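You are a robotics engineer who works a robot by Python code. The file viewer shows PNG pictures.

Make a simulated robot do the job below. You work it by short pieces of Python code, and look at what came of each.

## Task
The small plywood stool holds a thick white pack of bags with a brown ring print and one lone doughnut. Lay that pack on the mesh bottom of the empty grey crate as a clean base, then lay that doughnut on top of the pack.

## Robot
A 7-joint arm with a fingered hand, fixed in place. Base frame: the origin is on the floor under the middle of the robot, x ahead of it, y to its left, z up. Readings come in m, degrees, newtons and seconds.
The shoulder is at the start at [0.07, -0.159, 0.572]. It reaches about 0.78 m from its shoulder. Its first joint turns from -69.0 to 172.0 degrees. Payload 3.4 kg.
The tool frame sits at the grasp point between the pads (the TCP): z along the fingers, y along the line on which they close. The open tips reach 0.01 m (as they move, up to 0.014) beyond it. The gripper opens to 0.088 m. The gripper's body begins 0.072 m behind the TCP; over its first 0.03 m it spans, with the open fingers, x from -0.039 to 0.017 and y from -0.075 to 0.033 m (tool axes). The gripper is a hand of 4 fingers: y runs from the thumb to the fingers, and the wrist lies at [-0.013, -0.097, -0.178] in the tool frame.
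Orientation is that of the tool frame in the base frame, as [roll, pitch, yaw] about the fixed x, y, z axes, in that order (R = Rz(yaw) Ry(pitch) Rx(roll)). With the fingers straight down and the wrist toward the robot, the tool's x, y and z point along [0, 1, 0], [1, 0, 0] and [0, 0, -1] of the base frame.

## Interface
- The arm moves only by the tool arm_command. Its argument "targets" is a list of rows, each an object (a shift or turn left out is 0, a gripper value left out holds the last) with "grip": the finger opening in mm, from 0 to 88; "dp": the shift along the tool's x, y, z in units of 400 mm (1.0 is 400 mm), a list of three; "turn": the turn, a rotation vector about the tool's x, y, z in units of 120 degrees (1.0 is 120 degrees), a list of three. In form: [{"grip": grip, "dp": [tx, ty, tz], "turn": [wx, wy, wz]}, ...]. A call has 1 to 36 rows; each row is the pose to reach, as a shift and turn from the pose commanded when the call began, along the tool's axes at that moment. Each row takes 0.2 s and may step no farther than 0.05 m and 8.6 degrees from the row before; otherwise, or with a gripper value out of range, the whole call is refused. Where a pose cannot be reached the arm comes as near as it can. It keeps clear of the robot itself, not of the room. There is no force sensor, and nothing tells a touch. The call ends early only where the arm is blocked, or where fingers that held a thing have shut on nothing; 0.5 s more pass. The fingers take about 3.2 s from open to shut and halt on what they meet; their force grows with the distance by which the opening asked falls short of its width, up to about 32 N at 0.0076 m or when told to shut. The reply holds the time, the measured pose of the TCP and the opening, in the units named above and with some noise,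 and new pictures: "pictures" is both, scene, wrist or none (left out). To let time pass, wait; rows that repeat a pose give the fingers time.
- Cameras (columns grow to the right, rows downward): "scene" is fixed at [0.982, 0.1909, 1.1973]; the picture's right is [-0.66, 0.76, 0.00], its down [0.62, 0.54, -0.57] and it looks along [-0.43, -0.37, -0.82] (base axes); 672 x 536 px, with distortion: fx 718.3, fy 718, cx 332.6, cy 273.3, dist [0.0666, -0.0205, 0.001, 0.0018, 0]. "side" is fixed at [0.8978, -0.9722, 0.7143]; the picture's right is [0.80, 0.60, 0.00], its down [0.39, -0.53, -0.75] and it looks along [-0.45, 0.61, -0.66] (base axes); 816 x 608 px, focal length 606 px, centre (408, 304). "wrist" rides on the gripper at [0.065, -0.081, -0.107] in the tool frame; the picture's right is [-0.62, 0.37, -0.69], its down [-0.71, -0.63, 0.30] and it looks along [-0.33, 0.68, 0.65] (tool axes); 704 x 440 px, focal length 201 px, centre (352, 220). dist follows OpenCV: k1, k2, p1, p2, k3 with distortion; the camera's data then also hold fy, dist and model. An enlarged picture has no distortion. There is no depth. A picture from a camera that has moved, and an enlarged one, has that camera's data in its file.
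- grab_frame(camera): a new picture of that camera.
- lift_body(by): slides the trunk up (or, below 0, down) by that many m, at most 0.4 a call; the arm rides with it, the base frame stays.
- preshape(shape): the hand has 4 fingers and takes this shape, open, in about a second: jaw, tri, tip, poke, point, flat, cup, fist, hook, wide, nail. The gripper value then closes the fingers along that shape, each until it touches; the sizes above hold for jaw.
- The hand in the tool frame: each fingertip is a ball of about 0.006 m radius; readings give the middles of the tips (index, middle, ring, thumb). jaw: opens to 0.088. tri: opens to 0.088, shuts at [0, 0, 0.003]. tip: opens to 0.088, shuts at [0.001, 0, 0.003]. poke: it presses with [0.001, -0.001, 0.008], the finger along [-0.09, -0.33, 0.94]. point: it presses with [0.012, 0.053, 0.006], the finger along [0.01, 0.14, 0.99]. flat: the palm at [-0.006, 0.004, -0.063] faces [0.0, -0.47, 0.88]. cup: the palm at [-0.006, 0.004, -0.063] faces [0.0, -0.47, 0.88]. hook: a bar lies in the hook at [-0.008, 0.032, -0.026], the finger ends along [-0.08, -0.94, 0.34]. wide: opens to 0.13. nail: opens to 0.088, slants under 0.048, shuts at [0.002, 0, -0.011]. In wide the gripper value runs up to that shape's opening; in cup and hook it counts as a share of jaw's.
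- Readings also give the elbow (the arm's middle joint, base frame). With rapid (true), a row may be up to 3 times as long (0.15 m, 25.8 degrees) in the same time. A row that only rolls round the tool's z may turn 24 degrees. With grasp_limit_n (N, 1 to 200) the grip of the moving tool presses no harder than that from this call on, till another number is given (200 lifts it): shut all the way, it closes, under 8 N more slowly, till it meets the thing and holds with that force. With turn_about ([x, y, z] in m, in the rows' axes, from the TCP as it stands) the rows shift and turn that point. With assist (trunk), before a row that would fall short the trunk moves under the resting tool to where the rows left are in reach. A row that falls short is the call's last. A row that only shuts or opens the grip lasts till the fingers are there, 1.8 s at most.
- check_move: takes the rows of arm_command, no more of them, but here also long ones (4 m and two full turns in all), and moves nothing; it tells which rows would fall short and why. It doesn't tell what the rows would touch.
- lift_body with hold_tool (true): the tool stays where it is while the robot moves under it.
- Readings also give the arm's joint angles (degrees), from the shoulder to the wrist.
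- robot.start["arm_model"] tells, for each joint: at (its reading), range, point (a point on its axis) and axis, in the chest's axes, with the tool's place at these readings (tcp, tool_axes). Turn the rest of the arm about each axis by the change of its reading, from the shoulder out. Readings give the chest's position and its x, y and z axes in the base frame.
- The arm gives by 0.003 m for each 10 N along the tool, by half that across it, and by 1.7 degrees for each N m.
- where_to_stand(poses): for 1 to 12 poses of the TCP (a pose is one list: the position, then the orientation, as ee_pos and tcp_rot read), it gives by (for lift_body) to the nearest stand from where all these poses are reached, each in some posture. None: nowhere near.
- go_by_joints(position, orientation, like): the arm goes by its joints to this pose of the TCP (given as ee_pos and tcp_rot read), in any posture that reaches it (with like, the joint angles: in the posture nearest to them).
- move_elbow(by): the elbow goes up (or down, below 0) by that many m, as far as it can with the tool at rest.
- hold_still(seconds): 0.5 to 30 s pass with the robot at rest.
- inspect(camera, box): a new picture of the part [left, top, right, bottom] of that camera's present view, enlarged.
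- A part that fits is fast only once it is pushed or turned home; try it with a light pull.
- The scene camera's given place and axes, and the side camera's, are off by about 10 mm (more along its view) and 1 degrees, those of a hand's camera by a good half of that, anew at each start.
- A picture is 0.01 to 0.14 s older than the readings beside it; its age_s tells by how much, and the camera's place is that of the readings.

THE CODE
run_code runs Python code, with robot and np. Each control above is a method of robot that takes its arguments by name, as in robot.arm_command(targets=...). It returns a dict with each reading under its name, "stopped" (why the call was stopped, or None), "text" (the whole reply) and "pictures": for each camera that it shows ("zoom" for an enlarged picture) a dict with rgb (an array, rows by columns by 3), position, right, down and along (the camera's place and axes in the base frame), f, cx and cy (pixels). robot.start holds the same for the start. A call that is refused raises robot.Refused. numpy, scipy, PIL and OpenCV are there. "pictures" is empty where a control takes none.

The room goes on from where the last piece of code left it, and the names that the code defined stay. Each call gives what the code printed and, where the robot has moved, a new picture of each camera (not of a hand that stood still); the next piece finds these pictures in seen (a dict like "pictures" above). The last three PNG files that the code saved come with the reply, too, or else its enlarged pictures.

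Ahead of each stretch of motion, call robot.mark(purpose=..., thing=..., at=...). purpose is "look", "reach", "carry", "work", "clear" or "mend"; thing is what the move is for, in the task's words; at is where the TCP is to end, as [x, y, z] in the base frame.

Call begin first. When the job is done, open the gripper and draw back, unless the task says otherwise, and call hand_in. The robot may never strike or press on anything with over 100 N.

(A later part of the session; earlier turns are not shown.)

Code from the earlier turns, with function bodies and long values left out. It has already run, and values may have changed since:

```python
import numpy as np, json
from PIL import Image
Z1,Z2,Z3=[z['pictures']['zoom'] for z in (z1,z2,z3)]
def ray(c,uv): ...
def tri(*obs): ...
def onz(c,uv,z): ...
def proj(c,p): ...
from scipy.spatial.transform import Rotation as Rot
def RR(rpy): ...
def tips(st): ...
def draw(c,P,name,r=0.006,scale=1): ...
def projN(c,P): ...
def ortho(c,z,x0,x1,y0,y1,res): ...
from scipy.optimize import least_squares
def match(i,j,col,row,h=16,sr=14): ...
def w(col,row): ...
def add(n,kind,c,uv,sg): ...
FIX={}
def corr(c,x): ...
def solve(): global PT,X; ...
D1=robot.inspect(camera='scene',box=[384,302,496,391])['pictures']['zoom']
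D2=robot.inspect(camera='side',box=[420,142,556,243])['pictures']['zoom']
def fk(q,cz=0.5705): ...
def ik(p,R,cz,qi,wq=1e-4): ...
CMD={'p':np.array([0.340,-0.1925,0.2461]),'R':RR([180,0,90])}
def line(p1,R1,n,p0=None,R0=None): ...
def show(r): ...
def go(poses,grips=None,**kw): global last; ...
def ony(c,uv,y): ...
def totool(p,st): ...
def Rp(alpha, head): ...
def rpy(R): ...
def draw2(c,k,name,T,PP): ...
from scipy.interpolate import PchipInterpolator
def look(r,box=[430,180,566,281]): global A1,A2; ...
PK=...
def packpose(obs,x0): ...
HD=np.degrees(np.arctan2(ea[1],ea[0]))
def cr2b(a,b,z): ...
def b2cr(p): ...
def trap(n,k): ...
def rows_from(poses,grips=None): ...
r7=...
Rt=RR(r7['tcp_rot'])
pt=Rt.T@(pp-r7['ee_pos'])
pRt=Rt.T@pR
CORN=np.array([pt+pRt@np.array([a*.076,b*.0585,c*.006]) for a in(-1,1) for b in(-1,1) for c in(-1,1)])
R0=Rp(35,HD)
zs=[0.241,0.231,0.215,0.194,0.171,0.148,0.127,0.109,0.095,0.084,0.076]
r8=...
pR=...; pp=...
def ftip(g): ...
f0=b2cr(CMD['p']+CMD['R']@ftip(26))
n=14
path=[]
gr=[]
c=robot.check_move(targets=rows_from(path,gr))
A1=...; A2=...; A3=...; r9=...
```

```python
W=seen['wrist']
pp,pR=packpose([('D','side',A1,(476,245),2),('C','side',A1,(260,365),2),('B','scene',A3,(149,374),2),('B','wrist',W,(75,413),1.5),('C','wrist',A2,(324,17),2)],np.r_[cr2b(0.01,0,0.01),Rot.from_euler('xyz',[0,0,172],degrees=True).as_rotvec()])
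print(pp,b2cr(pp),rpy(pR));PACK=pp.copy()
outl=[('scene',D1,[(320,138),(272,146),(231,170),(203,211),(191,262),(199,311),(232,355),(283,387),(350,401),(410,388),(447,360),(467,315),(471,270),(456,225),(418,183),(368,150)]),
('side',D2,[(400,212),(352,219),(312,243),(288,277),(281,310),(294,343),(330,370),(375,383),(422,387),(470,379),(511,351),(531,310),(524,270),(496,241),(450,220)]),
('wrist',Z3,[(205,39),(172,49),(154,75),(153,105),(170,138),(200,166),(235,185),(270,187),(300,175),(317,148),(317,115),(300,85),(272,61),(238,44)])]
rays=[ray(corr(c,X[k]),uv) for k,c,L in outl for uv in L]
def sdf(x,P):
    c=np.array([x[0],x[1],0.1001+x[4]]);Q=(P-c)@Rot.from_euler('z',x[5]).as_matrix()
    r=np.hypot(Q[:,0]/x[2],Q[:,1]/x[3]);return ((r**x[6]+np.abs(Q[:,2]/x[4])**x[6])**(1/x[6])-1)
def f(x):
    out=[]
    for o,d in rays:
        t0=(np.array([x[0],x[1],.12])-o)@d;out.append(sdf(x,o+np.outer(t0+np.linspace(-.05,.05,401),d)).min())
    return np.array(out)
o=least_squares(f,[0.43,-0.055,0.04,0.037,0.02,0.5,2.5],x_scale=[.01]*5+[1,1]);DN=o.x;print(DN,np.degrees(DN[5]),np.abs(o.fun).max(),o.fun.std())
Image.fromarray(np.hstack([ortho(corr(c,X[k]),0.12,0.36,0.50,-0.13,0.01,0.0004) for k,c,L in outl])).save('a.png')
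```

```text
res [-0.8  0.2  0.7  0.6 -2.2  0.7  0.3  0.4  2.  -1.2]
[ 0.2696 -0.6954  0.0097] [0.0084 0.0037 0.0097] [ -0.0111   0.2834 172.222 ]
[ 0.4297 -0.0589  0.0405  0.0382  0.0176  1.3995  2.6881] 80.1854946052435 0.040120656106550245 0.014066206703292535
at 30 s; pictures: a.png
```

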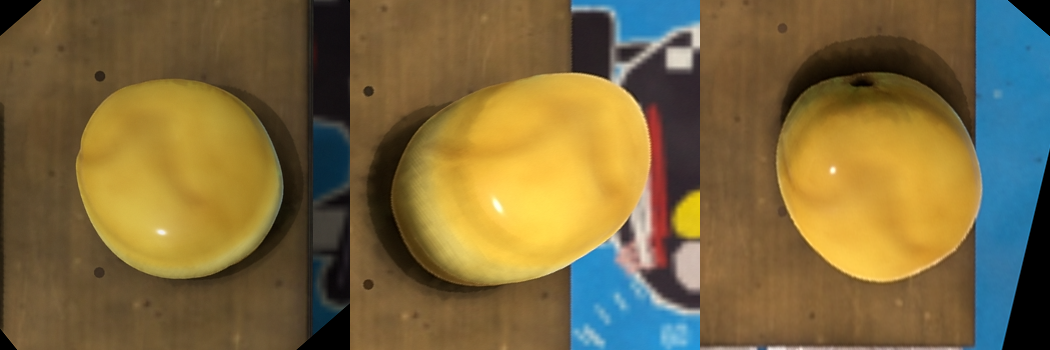

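```python
HP=135;RG_=Rp(90,HP)
DC=np.array([0.4297,-0.0589,0.1175]);G=DC+RG_@np.array([0.004,0,0]);G[2]=0.1168
way=np.array([[*CMD['p'],62,HD],[0.213,-0.678,0.125,65,4],[0.25,-0.62,0.205,72,28],[0.345,-0.455,0.235,82,68],[0.415,-0.26,0.225,89,108],[0.433,-0.115,0.20,90,130],[G[0],G[1]-0.006,0.16,90,HP],[*G,90,HP]])
tt=np.array([0,3.6,7.2,12.4,17.6,21.8,25,28.]);tt/=tt[-1]
sp=PchipInterpolator(tt,way)
n=33;path=[];gr=[]
def body(g):
    h=g/2000+.006
    return [((0.005,h,0),.007),((-.009,h,0),.007),((-.023,h,0),.007),((0,-h,0),.007),((-.023,h,-.035),.01),((0.005,h,-.035),.01),((-.01,.01,-.07),.03),((-.012,-.055,-.125),.045),((-.013,-.097,-.178),.048),((.069,-.089,-.114),.027)]
def crate_gap(p,R,B):
    m=9
    for c,r in B:
        a,b,z=b2cr(p+R@np.array(c));da,db=abs(a)-.184,abs(b)-.136
        dxy=np.hypot(max(da,0),max(db,0)) if max(da,db)>0 else -max(da,db)
        m=min(m,np.hypot(max(dxy-.009,0),max(z-.146,0))-r)
    return m
q=np.array(r9['joint angles']);pv=(CMD['p'],CMD['R'])
for i,t in enumerate(trap(n,5)):
    v=sp(min(t,1));R=Rp(v[3],v[4]);g=float(np.clip(80+4*(i-13),80,100));path.append((v[:3],R));gr.append(g);q,e=ik(v[:3],R,0.382,q)
    dg=min(sdf(DN,(v[:3]+R@np.array(c))[None])[0] for c,r in body(g)[:4])
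    print(v.round(3),q.round(0),round(e,4),'crate',round(crate_gap(v[:3],R,body(g)),3),'dn',round(dg,2),round(np.linalg.norm(v[:3]-pv[0]),3),round(np.degrees(Rot.from_matrix(R@pv[1].T).magnitude()),1));pv=path[-1]
print(robot.check_move(targets=rows_from(path,gr))['text'])
```

```text
[ 0.205 -0.692  0.041 62.009 -8.541] [101.  67. -33.  40.  17. -60. 110.] 0.0 crate 0.039 dn 15.51 0.001 0.1
[ 0.205 -0.692  0.046 62.082 -8.093] [104.  66. -35.  41.  16. -60. 109.] 0.0 crate 0.043 dn 15.48 0.005 0.5
[ 0.205 -0.692  0.058 62.321 -6.863] [109.  65. -40.  43.  16. -60. 108.] 0.0 crate 0.048 dn 15.41 0.012 1.3
[ 0.207 -0.689  0.077 62.871 -4.448] [115.  63. -46.  47.  16. -60. 105.] 0.0 crate 0.049 dn 15.28 0.019 2.5
[ 0.209 -0.685  0.1   63.777 -0.799] [121.  59. -53.  52.  16. -60. 101.] 0.0 crate 0.052 dn 15.09 0.023 3.8
[ 0.213 -0.679  0.123 64.884  3.543] [126.  55. -57.  56.  15. -60.  97.] 0.0 crate 0.055 dn 14.85 0.024 4.5
[ 0.218 -0.669  0.148 66.358  8.874] [130.  51. -61.  61.  14. -60.  93.] 0.0 crate 0.06 dn 14.54 0.027 5.5
[ 0.228 -0.654  0.174 68.37  15.576] [134.  44. -63.  67.  12. -58.  89.] 0.0 crate 0.077 dn 14.11 0.032 7.0
[ 0.241 -0.635  0.195 70.558 22.903] [136.  38. -64.  74.   9. -56.  85.] 0.0 crate 0.071 dn 13.64 0.032 7.6
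[ 0.254 -0.613  0.208 72.585 30.153] [138.  31. -63.  80.   7. -53.  81.] 0.0 crate 0.065 dn 13.1 0.028 7.5
[ 0.271 -0.587  0.217 74.591 37.576] [139.  25. -61.  87.   5. -49.  79.] 0.0 crate 0.06 dn 12.43 0.032 7.7
[ 0.29  -0.556  0.224 76.624 45.277] [140.  18. -59.  94.   3. -45.  77.] 0.0 crate 0.061 dn 11.68 0.037 8.0
[ 0.31  -0.522  0.23  78.611 53.129] [141.  11. -56. 101.   2. -41.  75.] 0.0 crate 0.068 dn 10.89 0.04 8.1
[ 0.33  -0.487  0.234 80.48  61.002] [142.   4. -52. 107.   0. -37.  74.] 0.0 crate 0.079 dn 10.11 0.041 8.1
[ 0.347 -0.452  0.235 82.159 68.772] [144.  -2. -48. 112.  -1. -34.  73.] 0.0 crate 0.097 dn 9.31 0.039 7.9
[ 0.363 -0.416  0.234 83.818 76.737] [145.  -8. -43. 117.  -1. -30.  73.] 0.0 crate 0.122 dn 8.51 0.039 8.1
[ 0.378 -0.378  0.233 85.485 84.913] [147. -14. -37. 121.  -2. -27.  72.] 0.0 crate 0.152 dn 7.72 0.041 8.3
[ 0.393 -0.339  0.231 87.003 92.967] [149. -20. -31. 124.  -2. -24.  72.] 0.0 crate 0.184 dn 6.97 0.041 8.2
[  0.405  -0.301   0.228  88.213 100.565] [152. -23. -24. 126.  -7. -22.  76.] 0.0 crate 0.217 dn 6.3 0.04 7.7
[  0.414  -0.264   0.225  88.957 107.375] [156. -23. -15. 127. -19. -21.  87.] 0.0 crate 0.252 dn 5.75 0.038 6.9
[  0.421  -0.226   0.222  89.337 113.681] [159. -23.  -7. 128. -29. -21.  96.] 0.0 crate 0.288 dn 5.27 0.038 6.3
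[  0.426  -0.188   0.216  89.654 119.855] [160. -23.   0. 128. -37. -22. 104.] 0.0 crate 0.326 dn 4.78 0.039 6.2
[  0.431  -0.152   0.21   89.882 125.245] [161. -23.   7. 128. -44. -23. 111.] 0.0 crate 0.363 dn 4.3 0.037 5.4
[  0.433  -0.122   0.202  89.993 129.195] [160. -23.  12. 126. -49. -24. 117.] 0.0 crate 0.392 dn 3.84 0.031 4.0
[  0.433  -0.1     0.193  90.    131.617] [159. -23.  16. 125. -54. -26. 123.] 0.0 crate 0.414 dn 3.31 0.024 2.4
[  0.433  -0.079   0.181  90.    133.612] [156. -23.  19. 124. -59. -28. 129.] 0.0 crate 0.434 dn 2.63 0.024 2.0
[  0.433  -0.065   0.167  90.    134.827] [153. -23.  21. 122. -64. -29. 134.] 0.0 crate 0.448 dn 1.91 0.02 1.2
[  0.433  -0.06    0.153  90.    135.   ] [150. -23.  22. 122. -69. -30. 139.] 0.0 crate 0.451 dn 1.25 0.015 0.2
[  0.433  -0.058   0.14   90.    135.   ] [147. -23.  22. 121. -73. -31. 143.] 0.0 crate 0.453 dn 0.72 0.014 0.0
[  0.433  -0.057   0.128  90.    135.   ] [144. -23.  22. 120. -76. -32. 147.] 0.0 crate 0.453 dn 0.48 0.012 0.0
[  0.433  -0.056   0.121  90.    135.   ] [143. -23.  21. 119. -78. -33. 149.] 0.0 crate 0.454 dn 0.44 0.008 0.0
[  0.433  -0.056   0.117  90.    135.   ] [142. -23.  21. 119. -79. -33. 150.] 0.0 crate 0.453 dn 0.44 0.003 0.0
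[  0.433  -0.056   0.117  90.    135.   ] [142. -23.  21. 119. -79. -33. 150.] 0.0 crate 0.453 dn 0.44 0.0 0.0
every row is in reach
fingertips at the last pose, as now bent (base frame): [[0.467, -0.084, 0.114], [0.458, -0.094, 0.114], [0.448, -0.104, 0.117], [0.399, -0.022, 0.115]]
at 30 s; pictures: scene, wrist, side
```

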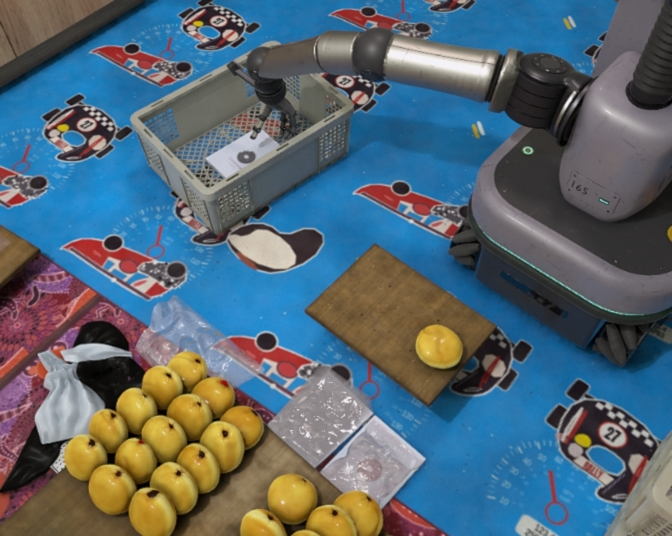

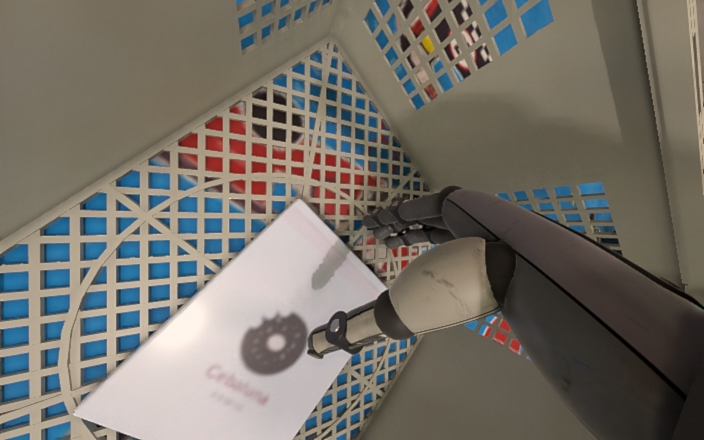

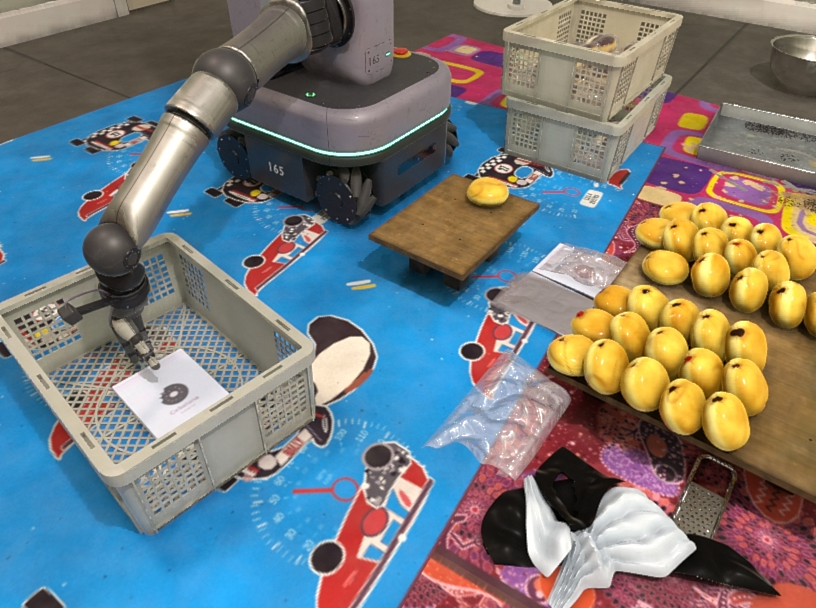

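```python
def mk(HP):
    G=DC+Rp(90,HP)@np.array([0.004,0,0]);G[2]=0.1168
    fr=lambda f:HD+(HP-HD)*f
    way=np.array([[*CMD['p'],62,HD],[0.213,-0.678,0.125,65,fr(.09)],[0.255,-0.62,0.205,71,fr(.26)],[0.355,-0.455,0.225,81,fr(.535)],[0.42,-0.26,0.215,88,fr(.81)],[0.433,-0.115,0.195,90,fr(.965)],[G[0],G[1]-0.006,0.16,90,HP],[*G,90,HP]])
    sp=PchipInterpolator(tt,way)
    return [(sp(min(t,1))[:3],Rp(*sp(min(t,1))[3:])) for t in trap(33,5)],G
for HP in(60,90,110,135):
    path,G=mk(HP);q=np.array(r9['joint angles']);Q=[]
    for p,R in path: q,e=ik(p,R,0.382,q);Q.append(q)
    Q=np.array(Q);print(HP,q.round(0),np.abs(np.diff(Q,axis=0)).max(0).round(0),fk(q,.382)[2][[3,5]].round(3).tolist(),min(crate_gap(p,R,body(80)) for p,R in path))
    print(robot.check_move(targets=rows_from(path,gr))['text'].split('\n')[0])
    h=np.array([np.cos(np.radians(HP)),np.sin(np.radians(HP)),0]);pr=np.array([onz(corr(D1,X['scene']),uv,0.1175)@h for uv in outl[0][2]]);print('width',np.ptp(pr))
```

```text
60 [127. -23.  13.  88. -18. -68. 157.] [ 6.  7. 10.  5.  6.  2.  8.] [[0.29, -0.044, 0.515], [0.471, 0.029, 0.295]] 0.03928634282012154
every row is in reach
width 0.0841801157017301
90 [133. -23.  19. 100. -38. -56. 149.] [6. 7. 9. 6. 8. 2. 8.] [[0.274, -0.041, 0.537], [0.421, 0.038, 0.295]] 0.039291247584655076
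every row is in reach
width 0.08259410975764223
110 [137. -23.  21. 109. -53. -46. 146.] [6. 7. 9. 6. 9. 3. 9.] [[0.262, -0.04, 0.551], [0.388, 0.029, 0.295]] 0.039294519276128134
every row is in reach
width 0.07943975693595845
135 [142. -23.  21. 119. -79. -33. 150.] [ 6.  7.  9.  7. 14.  4. 12.] [[0.249, -0.04, 0.565], [0.355, 0.004, 0.295]] 0.03929861096998166
every row is in reach
width 0.07886012496397998
at 30 s; pictures: scene, wrist, side
```

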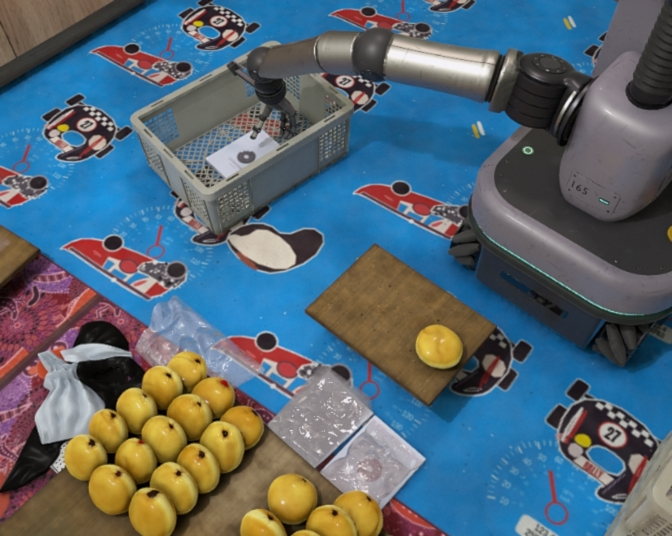

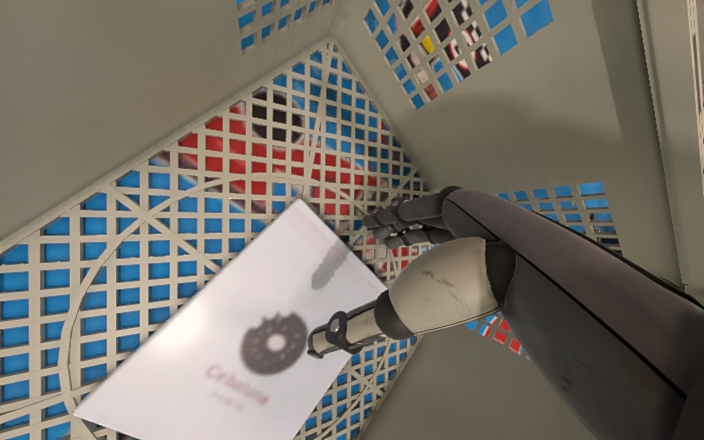

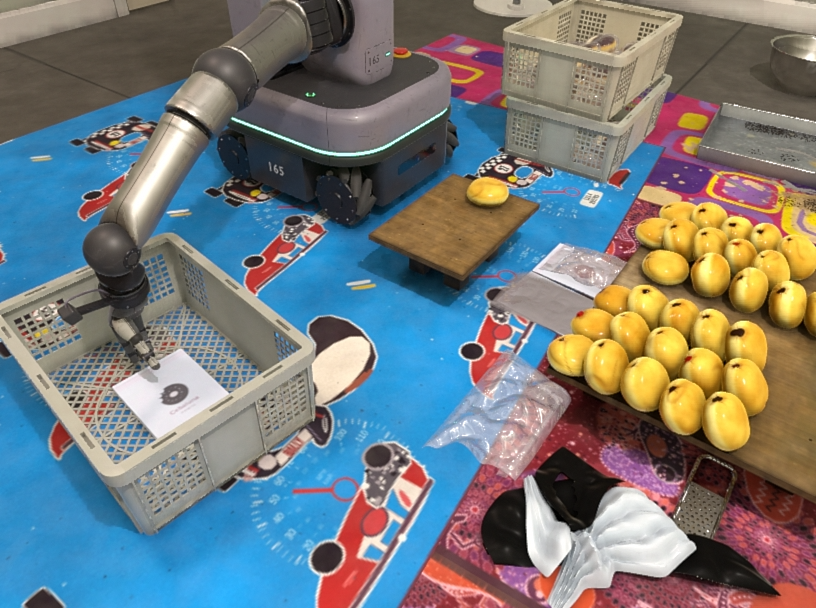

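```python
HP=115;path,G=mk(HP);gr=[float(np.clip(80+4*(i-13),80,104)) for i in range(33)]
c=robot.check_move(targets=rows_from(path,gr));print(c['text'])
if 'every row is in reach' in c['text']:
    robot.mark(purpose='reach',thing='lone doughnut',at=G.round(3).tolist())
    r10=go(path,gr)
    A1=robot.inspect(camera='side',box=[420,130,556,231])['pictures']['zoom']
    A3=robot.inspect(camera='scene',box=[370,280,510,392])['pictures']['zoom']
    A2=robot.inspect(camera='wrist',box=[200,170,540,400])['pictures']['zoom']
```

```text
every row is in reach
fingertips at the last pose, as now bent (base frame): [[0.456, -0.095, 0.114], [0.444, -0.102, 0.114], [0.431, -0.108, 0.117], [0.413, -0.014, 0.115]]
clock: 37.0
ee_pos: [0.4337, -0.0568, 0.1167]
tcp_rot: [179.9, 0.2, 25.0]
grip_width: 0.0985
shape: wide
fingertips: [[0.004, 0.0533, -0.0007], [-0.0105, 0.0574, -0.0013], [-0.023, 0.0598, -0.0036], [-0.0005, -0.0577, -0.0028]]
joint angles: [133.2, -12.1, 28.0, 110.8, -69.8, -54.1, 152.5]
elbow: [0.2849, -0.0875, 0.5451]
joints allow a turn about the tool's z of: [90.0, -250.0]
trunk travel left (down, up): [-0.004, 0.836]
chest position: [0.0002, 0.0, 0.3809]
chest axes: [[1.0, 0.0, -0.0006], [0.0, 1.0, 0.0004], [0.0006, -0.0004, 1.0]]
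tips [[0.4599, -0.1034, 0.1175], [0.4484, -0.1133, 0.1181], [0.4381, -0.1207, 0.1205], [0.4089, -0.0047, 0.1194]]
at 37 s; pictures: scene, wrist, side, 092_zoom.png, 093_zoom.png, 094_zoom.png
```

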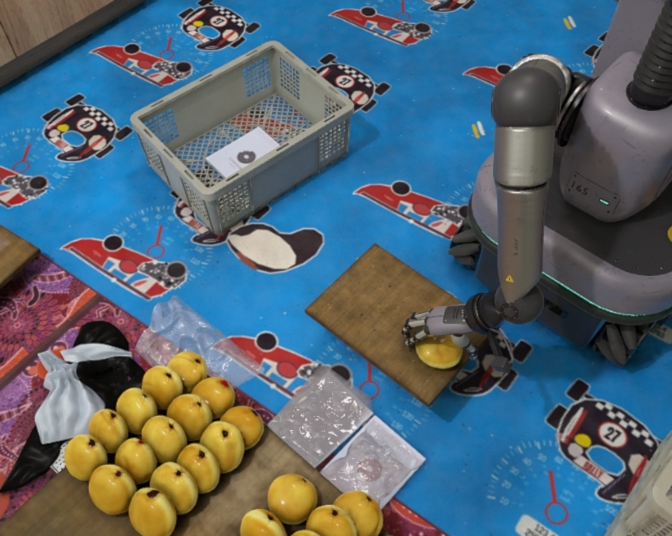

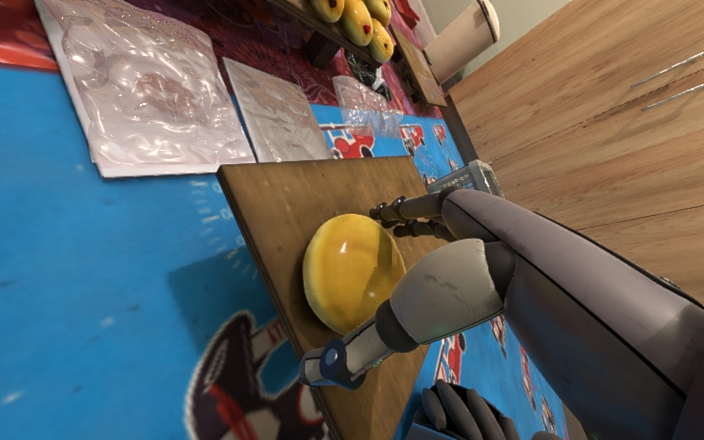

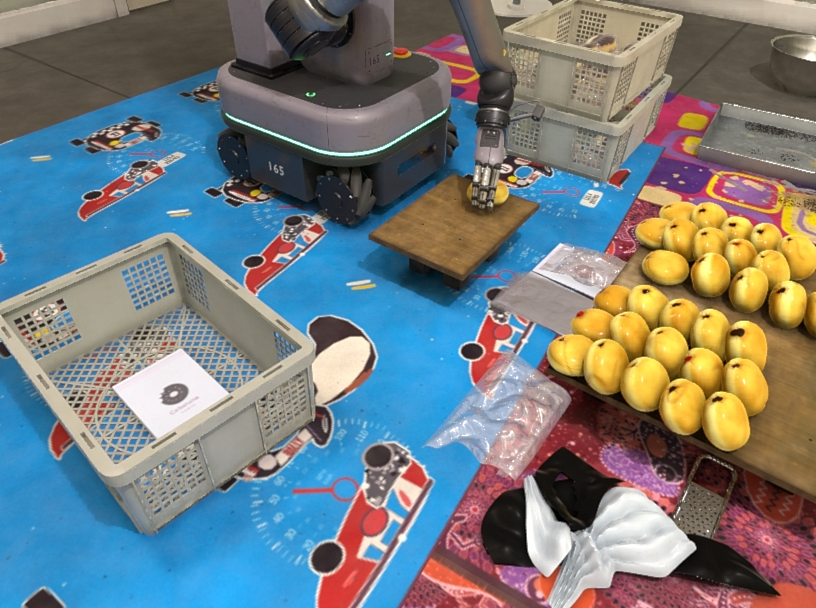

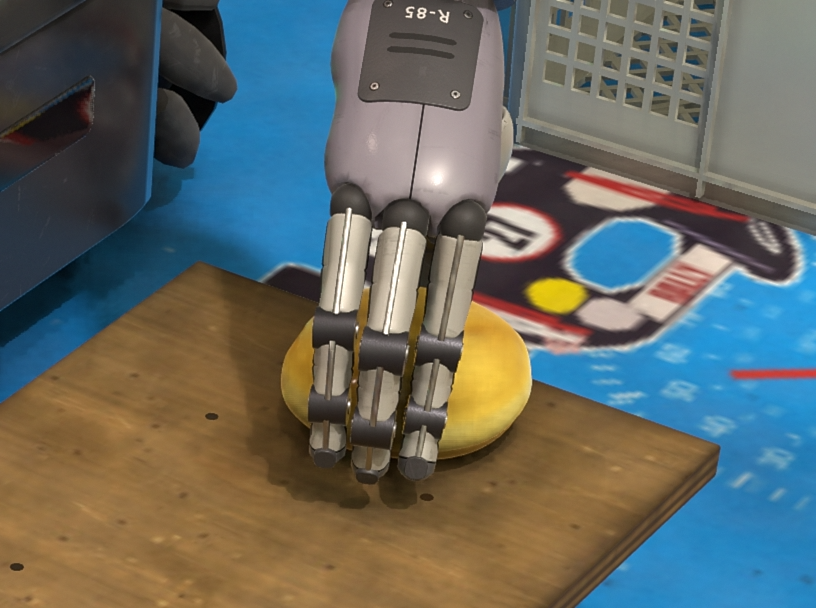

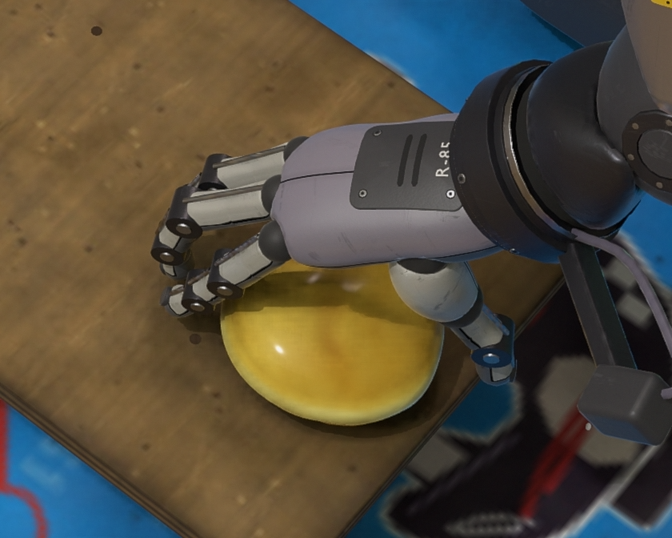

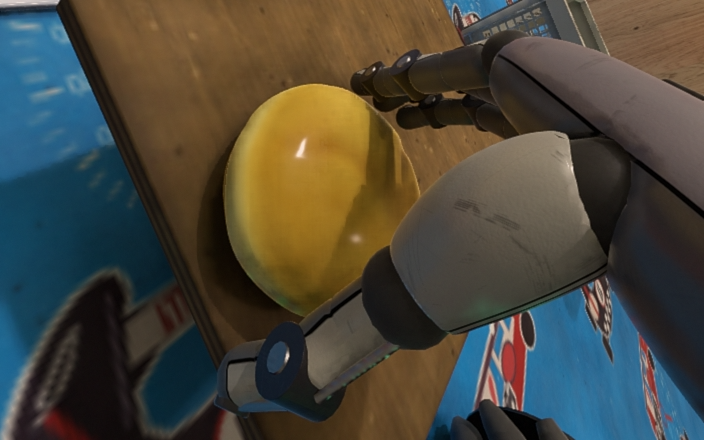

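```python
G2=G.copy();G2[2]=0.114
r11=go([(G2,CMD['R']),(G2,CMD['R'])],[92,0],grasp_limit_n=5)
A1=robot.inspect(camera='side',box=[420,130,556,231])['pictures']['zoom']
A3=robot.inspect(camera='scene',box=[370,280,510,392])['pictures']['zoom']
A2=robot.inspect(camera='wrist',box=[200,170,540,400])['pictures']['zoom']
```

```text
clock: 41.8
ee_pos: [0.4324, -0.0571, 0.1141]
tcp_rot: [179.9, 0.2, 24.8]
grip_width: 0.0087
shape: wide
fingertips: [[0.0048, -0.0007, 0.0017], [-0.0091, -0.0014, 0.0026], [-0.0239, 0.0011, 0.001], [0.0012, -0.0303, 0.0018]]
joint angles: [132.7, -12.3, 27.6, 110.5, -70.1, -53.8, 152.8]
elbow: [0.2858, -0.0878, 0.5439]
joints allow a turn about the tool's z of: [90.0, -250.0]
trunk travel left (down, up): [-0.004, 0.836]
chest position: [0.0002, 0.0, 0.3808]
chest axes: [[1.0, 0.0, -0.0006], [0.0, 1.0, 0.0004], [0.0006, -0.0004, 1.0]]
tips [[0.4365, -0.0545, 0.1124], [0.4235, -0.0597, 0.1115], [0.4112, -0.0681, 0.1132], [0.4208, -0.0291, 0.1122]]
at 42 s; pictures: scene, wrist, side, 097_zoom.png, 098_zoom.png, 099_zoom.png
```

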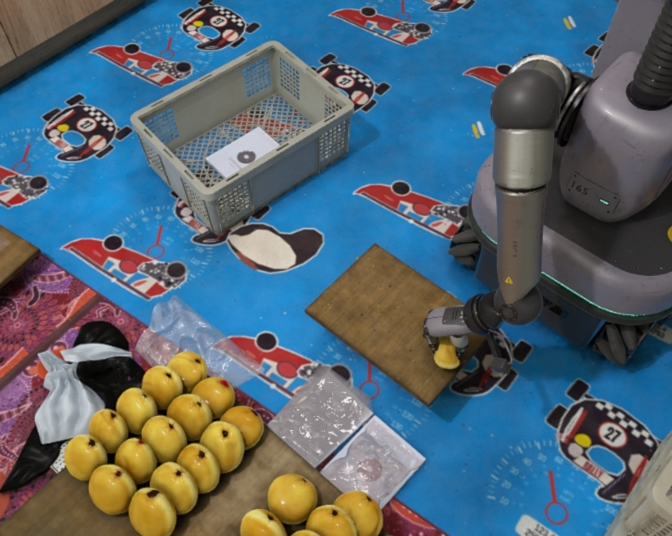

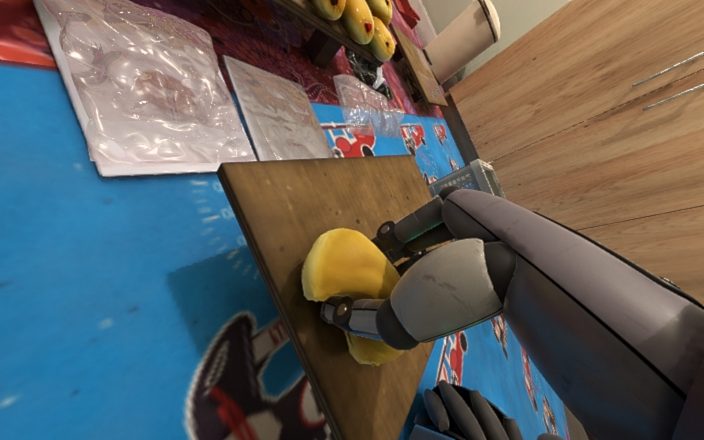

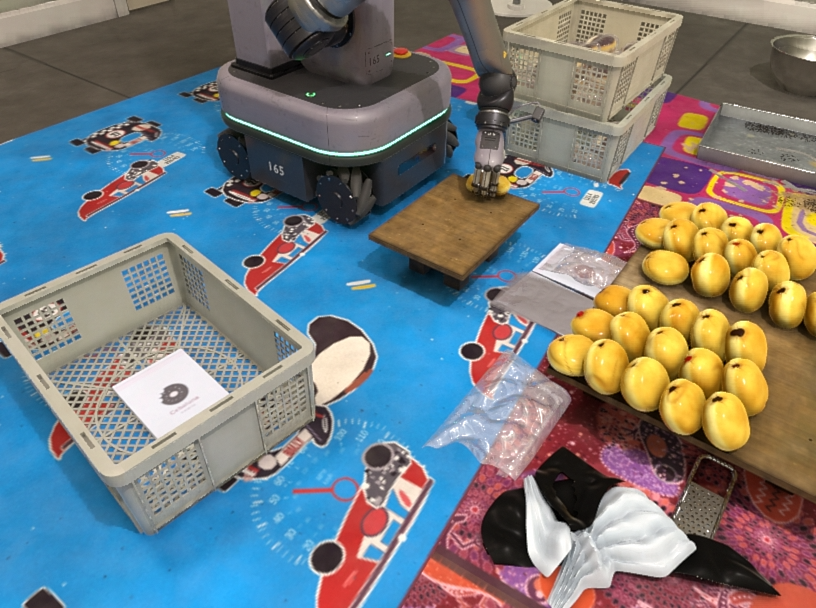

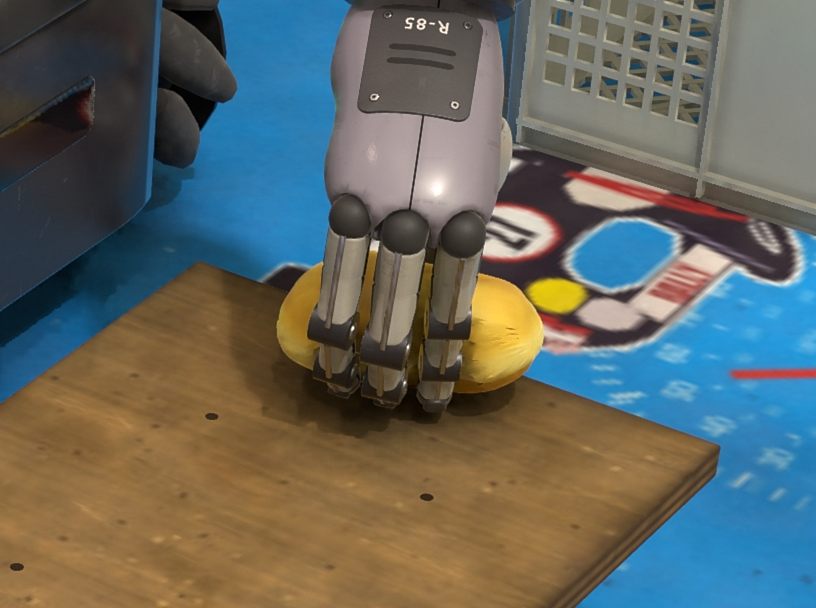

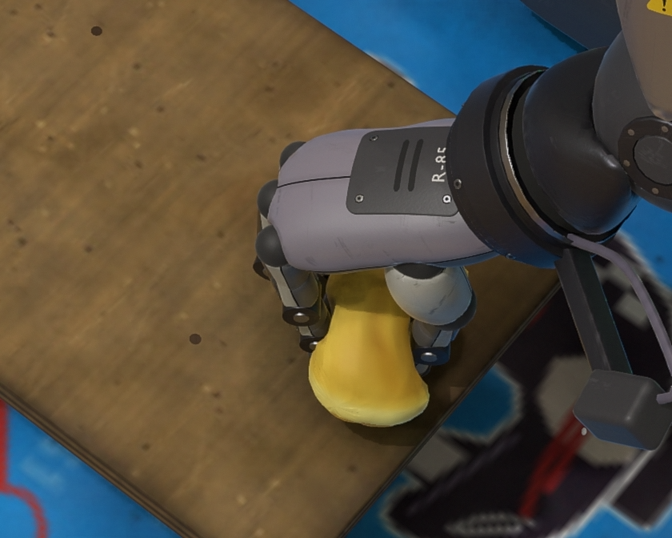

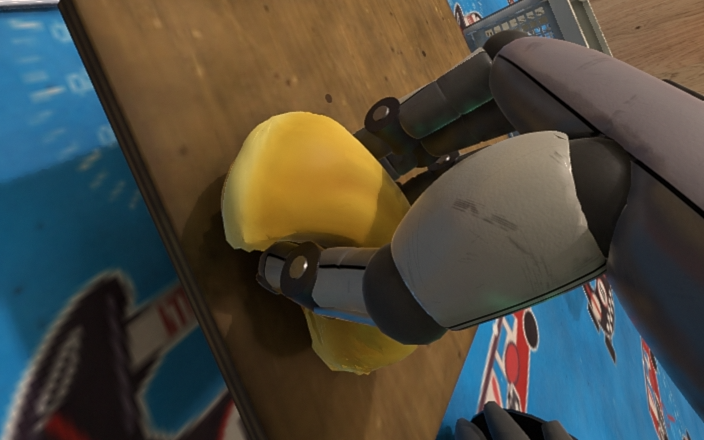

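```python
robot.mark(purpose='mend',thing='lone doughnut',at=G2.round(3).tolist())
r12=go([(G2,CMD['R'])],[62])
def dlook():
    global A1,A2,A3
    A1=robot.inspect(camera='side',box=[420,130,556,231])['pictures']['zoom']
    A3=robot.inspect(camera='scene',box=[370,280,510,392])['pictures']['zoom']
    A2=robot.inspect(camera='wrist',box=[200,170,540,400])['pictures']['zoom']
dlook()
```

```text
clock: 42.8
ee_pos: [0.4325, -0.0571, 0.1143]
tcp_rot: [179.9, 0.2, 24.8]
grip_width: 0.0627
shape: wide
fingertips: [[0.005, 0.0373, 0.003], [-0.0089, 0.0366, 0.004], [-0.023, 0.0373, -0.0004], [-0.0003, -0.0386, 0.0034]]
joint angles: [132.7, -12.3, 27.6, 110.6, -70.1, -53.8, 152.8]
elbow: [0.2858, -0.0878, 0.5439]
joints allow a turn about the tool's z of: [90.0, -250.0]
trunk travel left (down, up): [-0.004, 0.836]
chest position: [0.0002, 0.0, 0.3808]
chest axes: [[1.0, 0.0, -0.0006], [0.0, 1.0, 0.0004], [0.0006, -0.0004, 1.0]]
tips [[0.4527, -0.0889, 0.1113], [0.4398, -0.0941, 0.1104], [0.4273, -0.1006, 0.1148], [0.416, -0.0222, 0.1108]]
at 43 s; pictures: scene, wrist, side, 102_zoom.png, 103_zoom.png, 104_zoom.png
```

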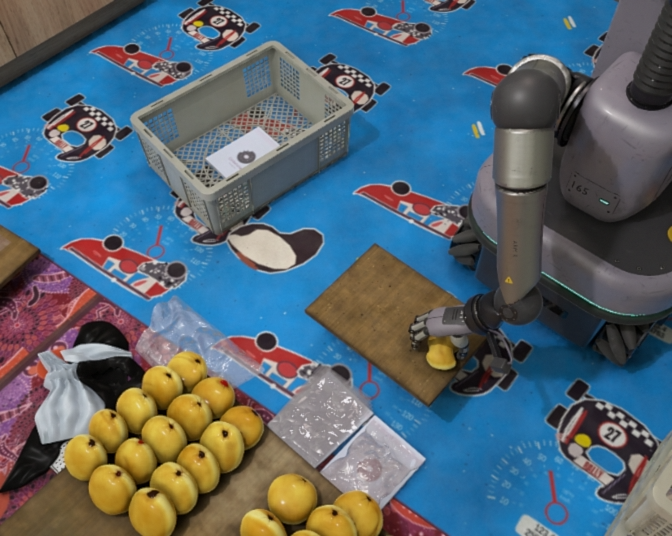

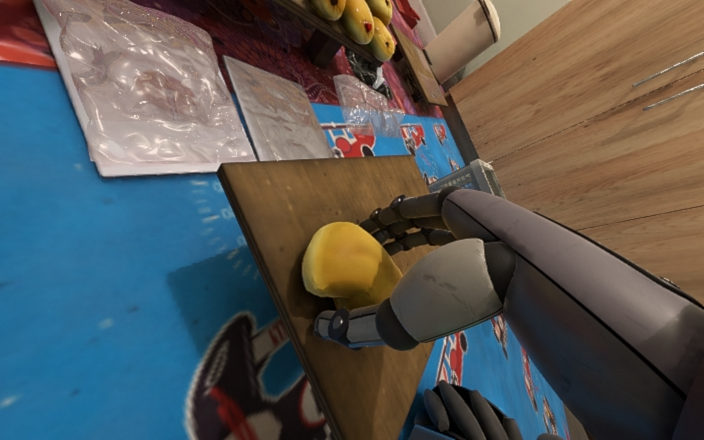

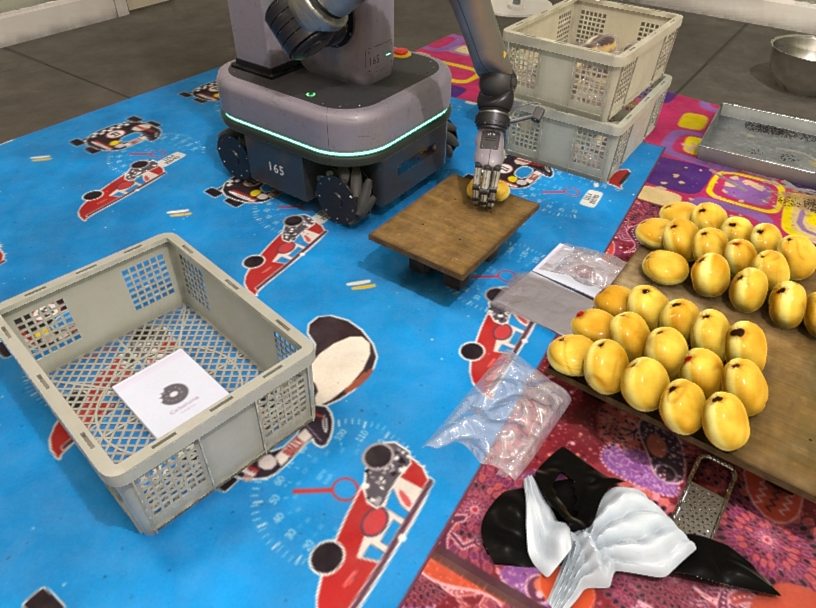

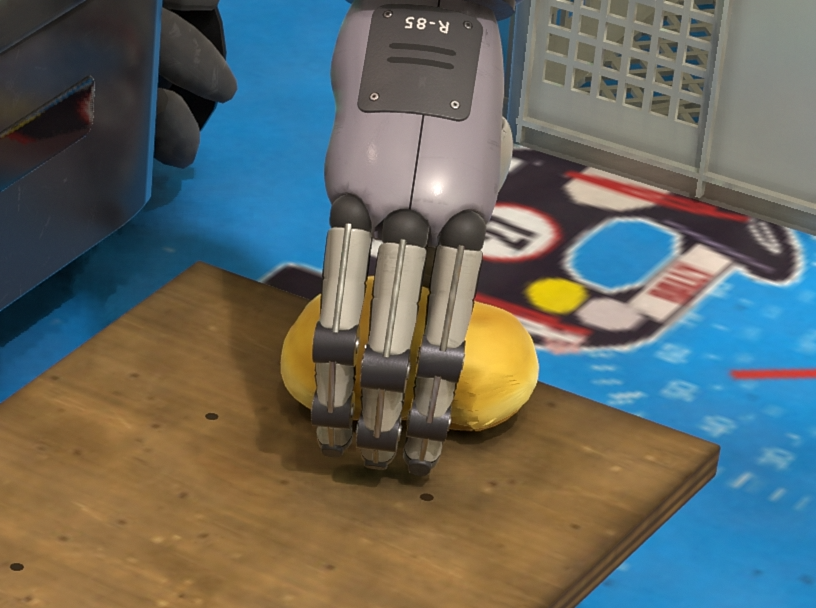

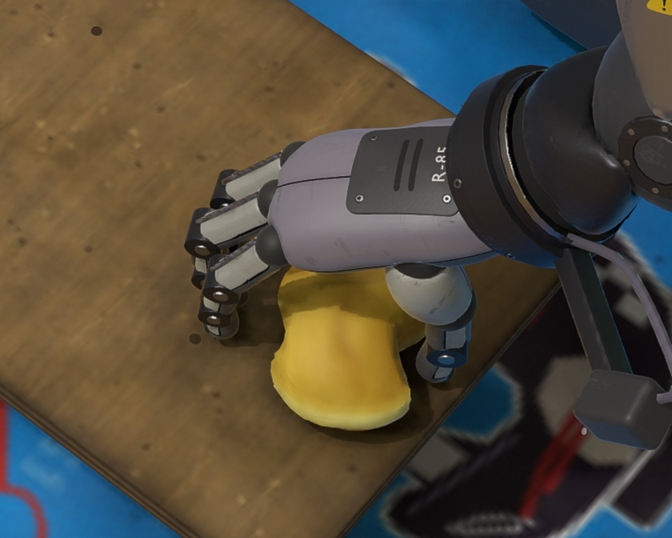

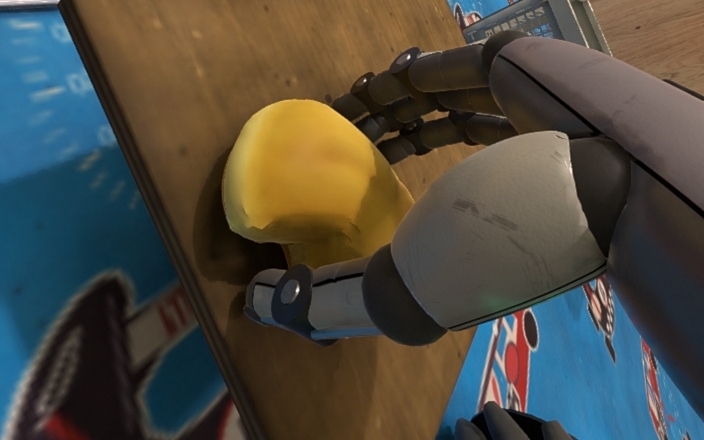

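```python
B3=A3
r13=robot.hold_still(seconds=4);print(r13['clock'],r13['grip_width'],r13['fingertips'])
dlook()
```

```text
46.8 0.0629 [[0.005, 0.0373, 0.003], [-0.0089, 0.0366, 0.004], [-0.023, 0.0373, -0.0004], [-0.0003, -0.0386, 0.0034]]
at 47 s; pictures: scene, wrist, side, 107_zoom.png, 108_zoom.png, 109_zoom.png
```

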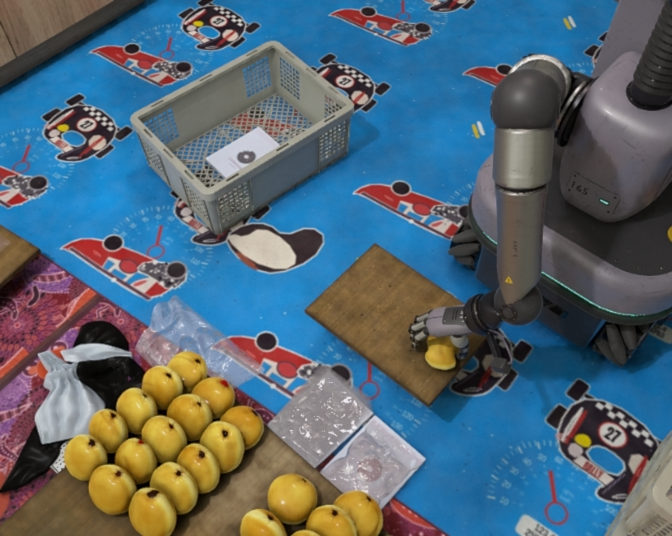

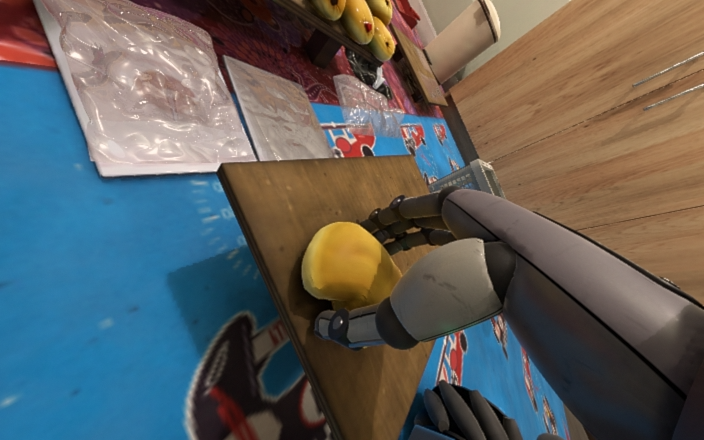

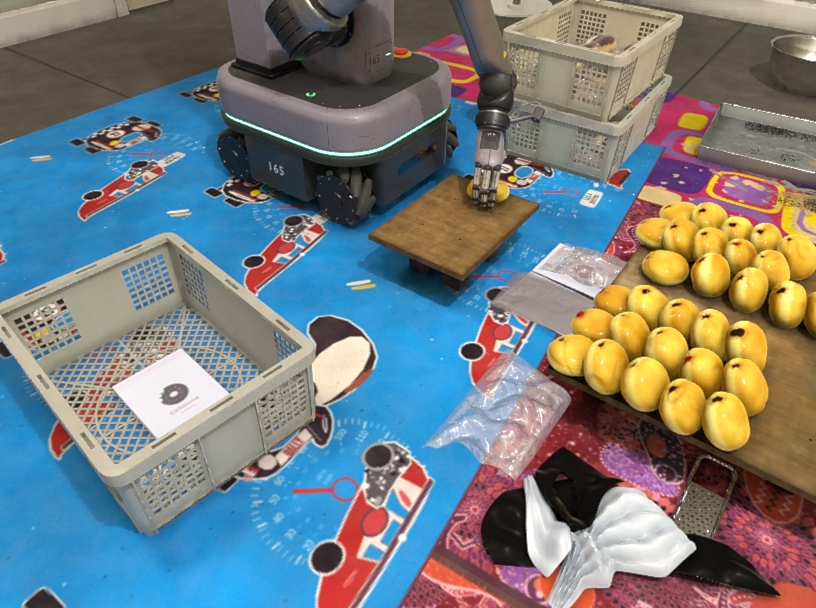

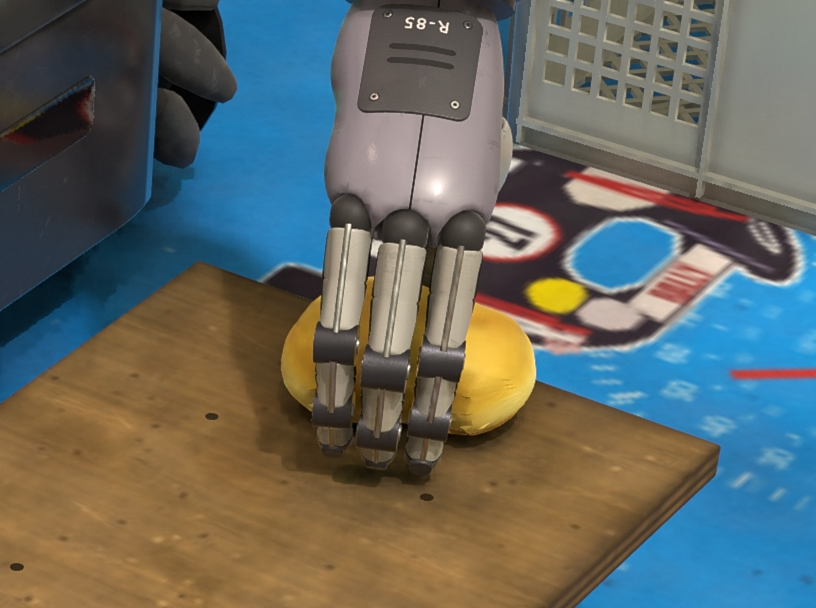

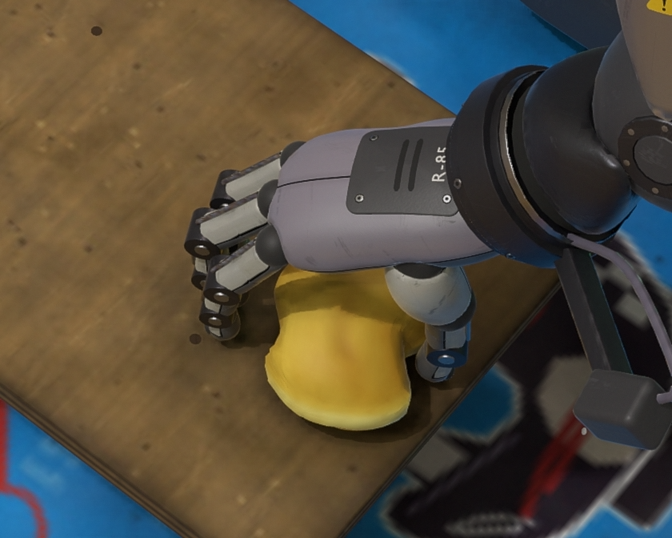

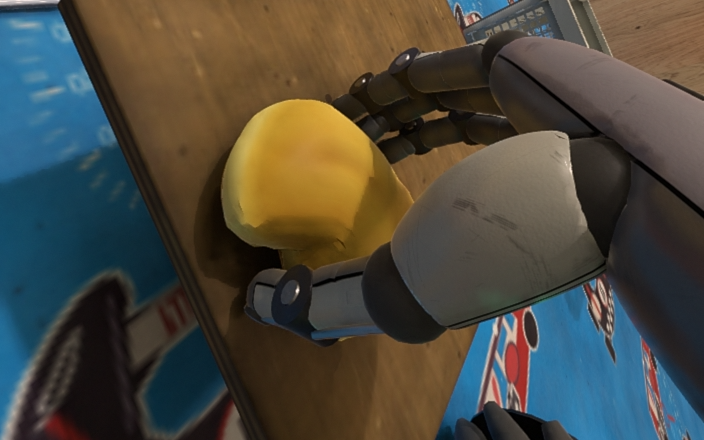

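```python
B4=A3
r13=robot.hold_still(seconds=15);print(r13['clock'],r13['grip_width'],r13['fingertips'])
dlook()
```

```text
61.8 0.0629 [[0.005, 0.0373, 0.003], [-0.0089, 0.0366, 0.004], [-0.023, 0.0373, -0.0004], [-0.0003, -0.0386, 0.0034]]
at 62 s; pictures: scene, wrist, side, 112_zoom.png, 113_zoom.png, 114_zoom.png
```

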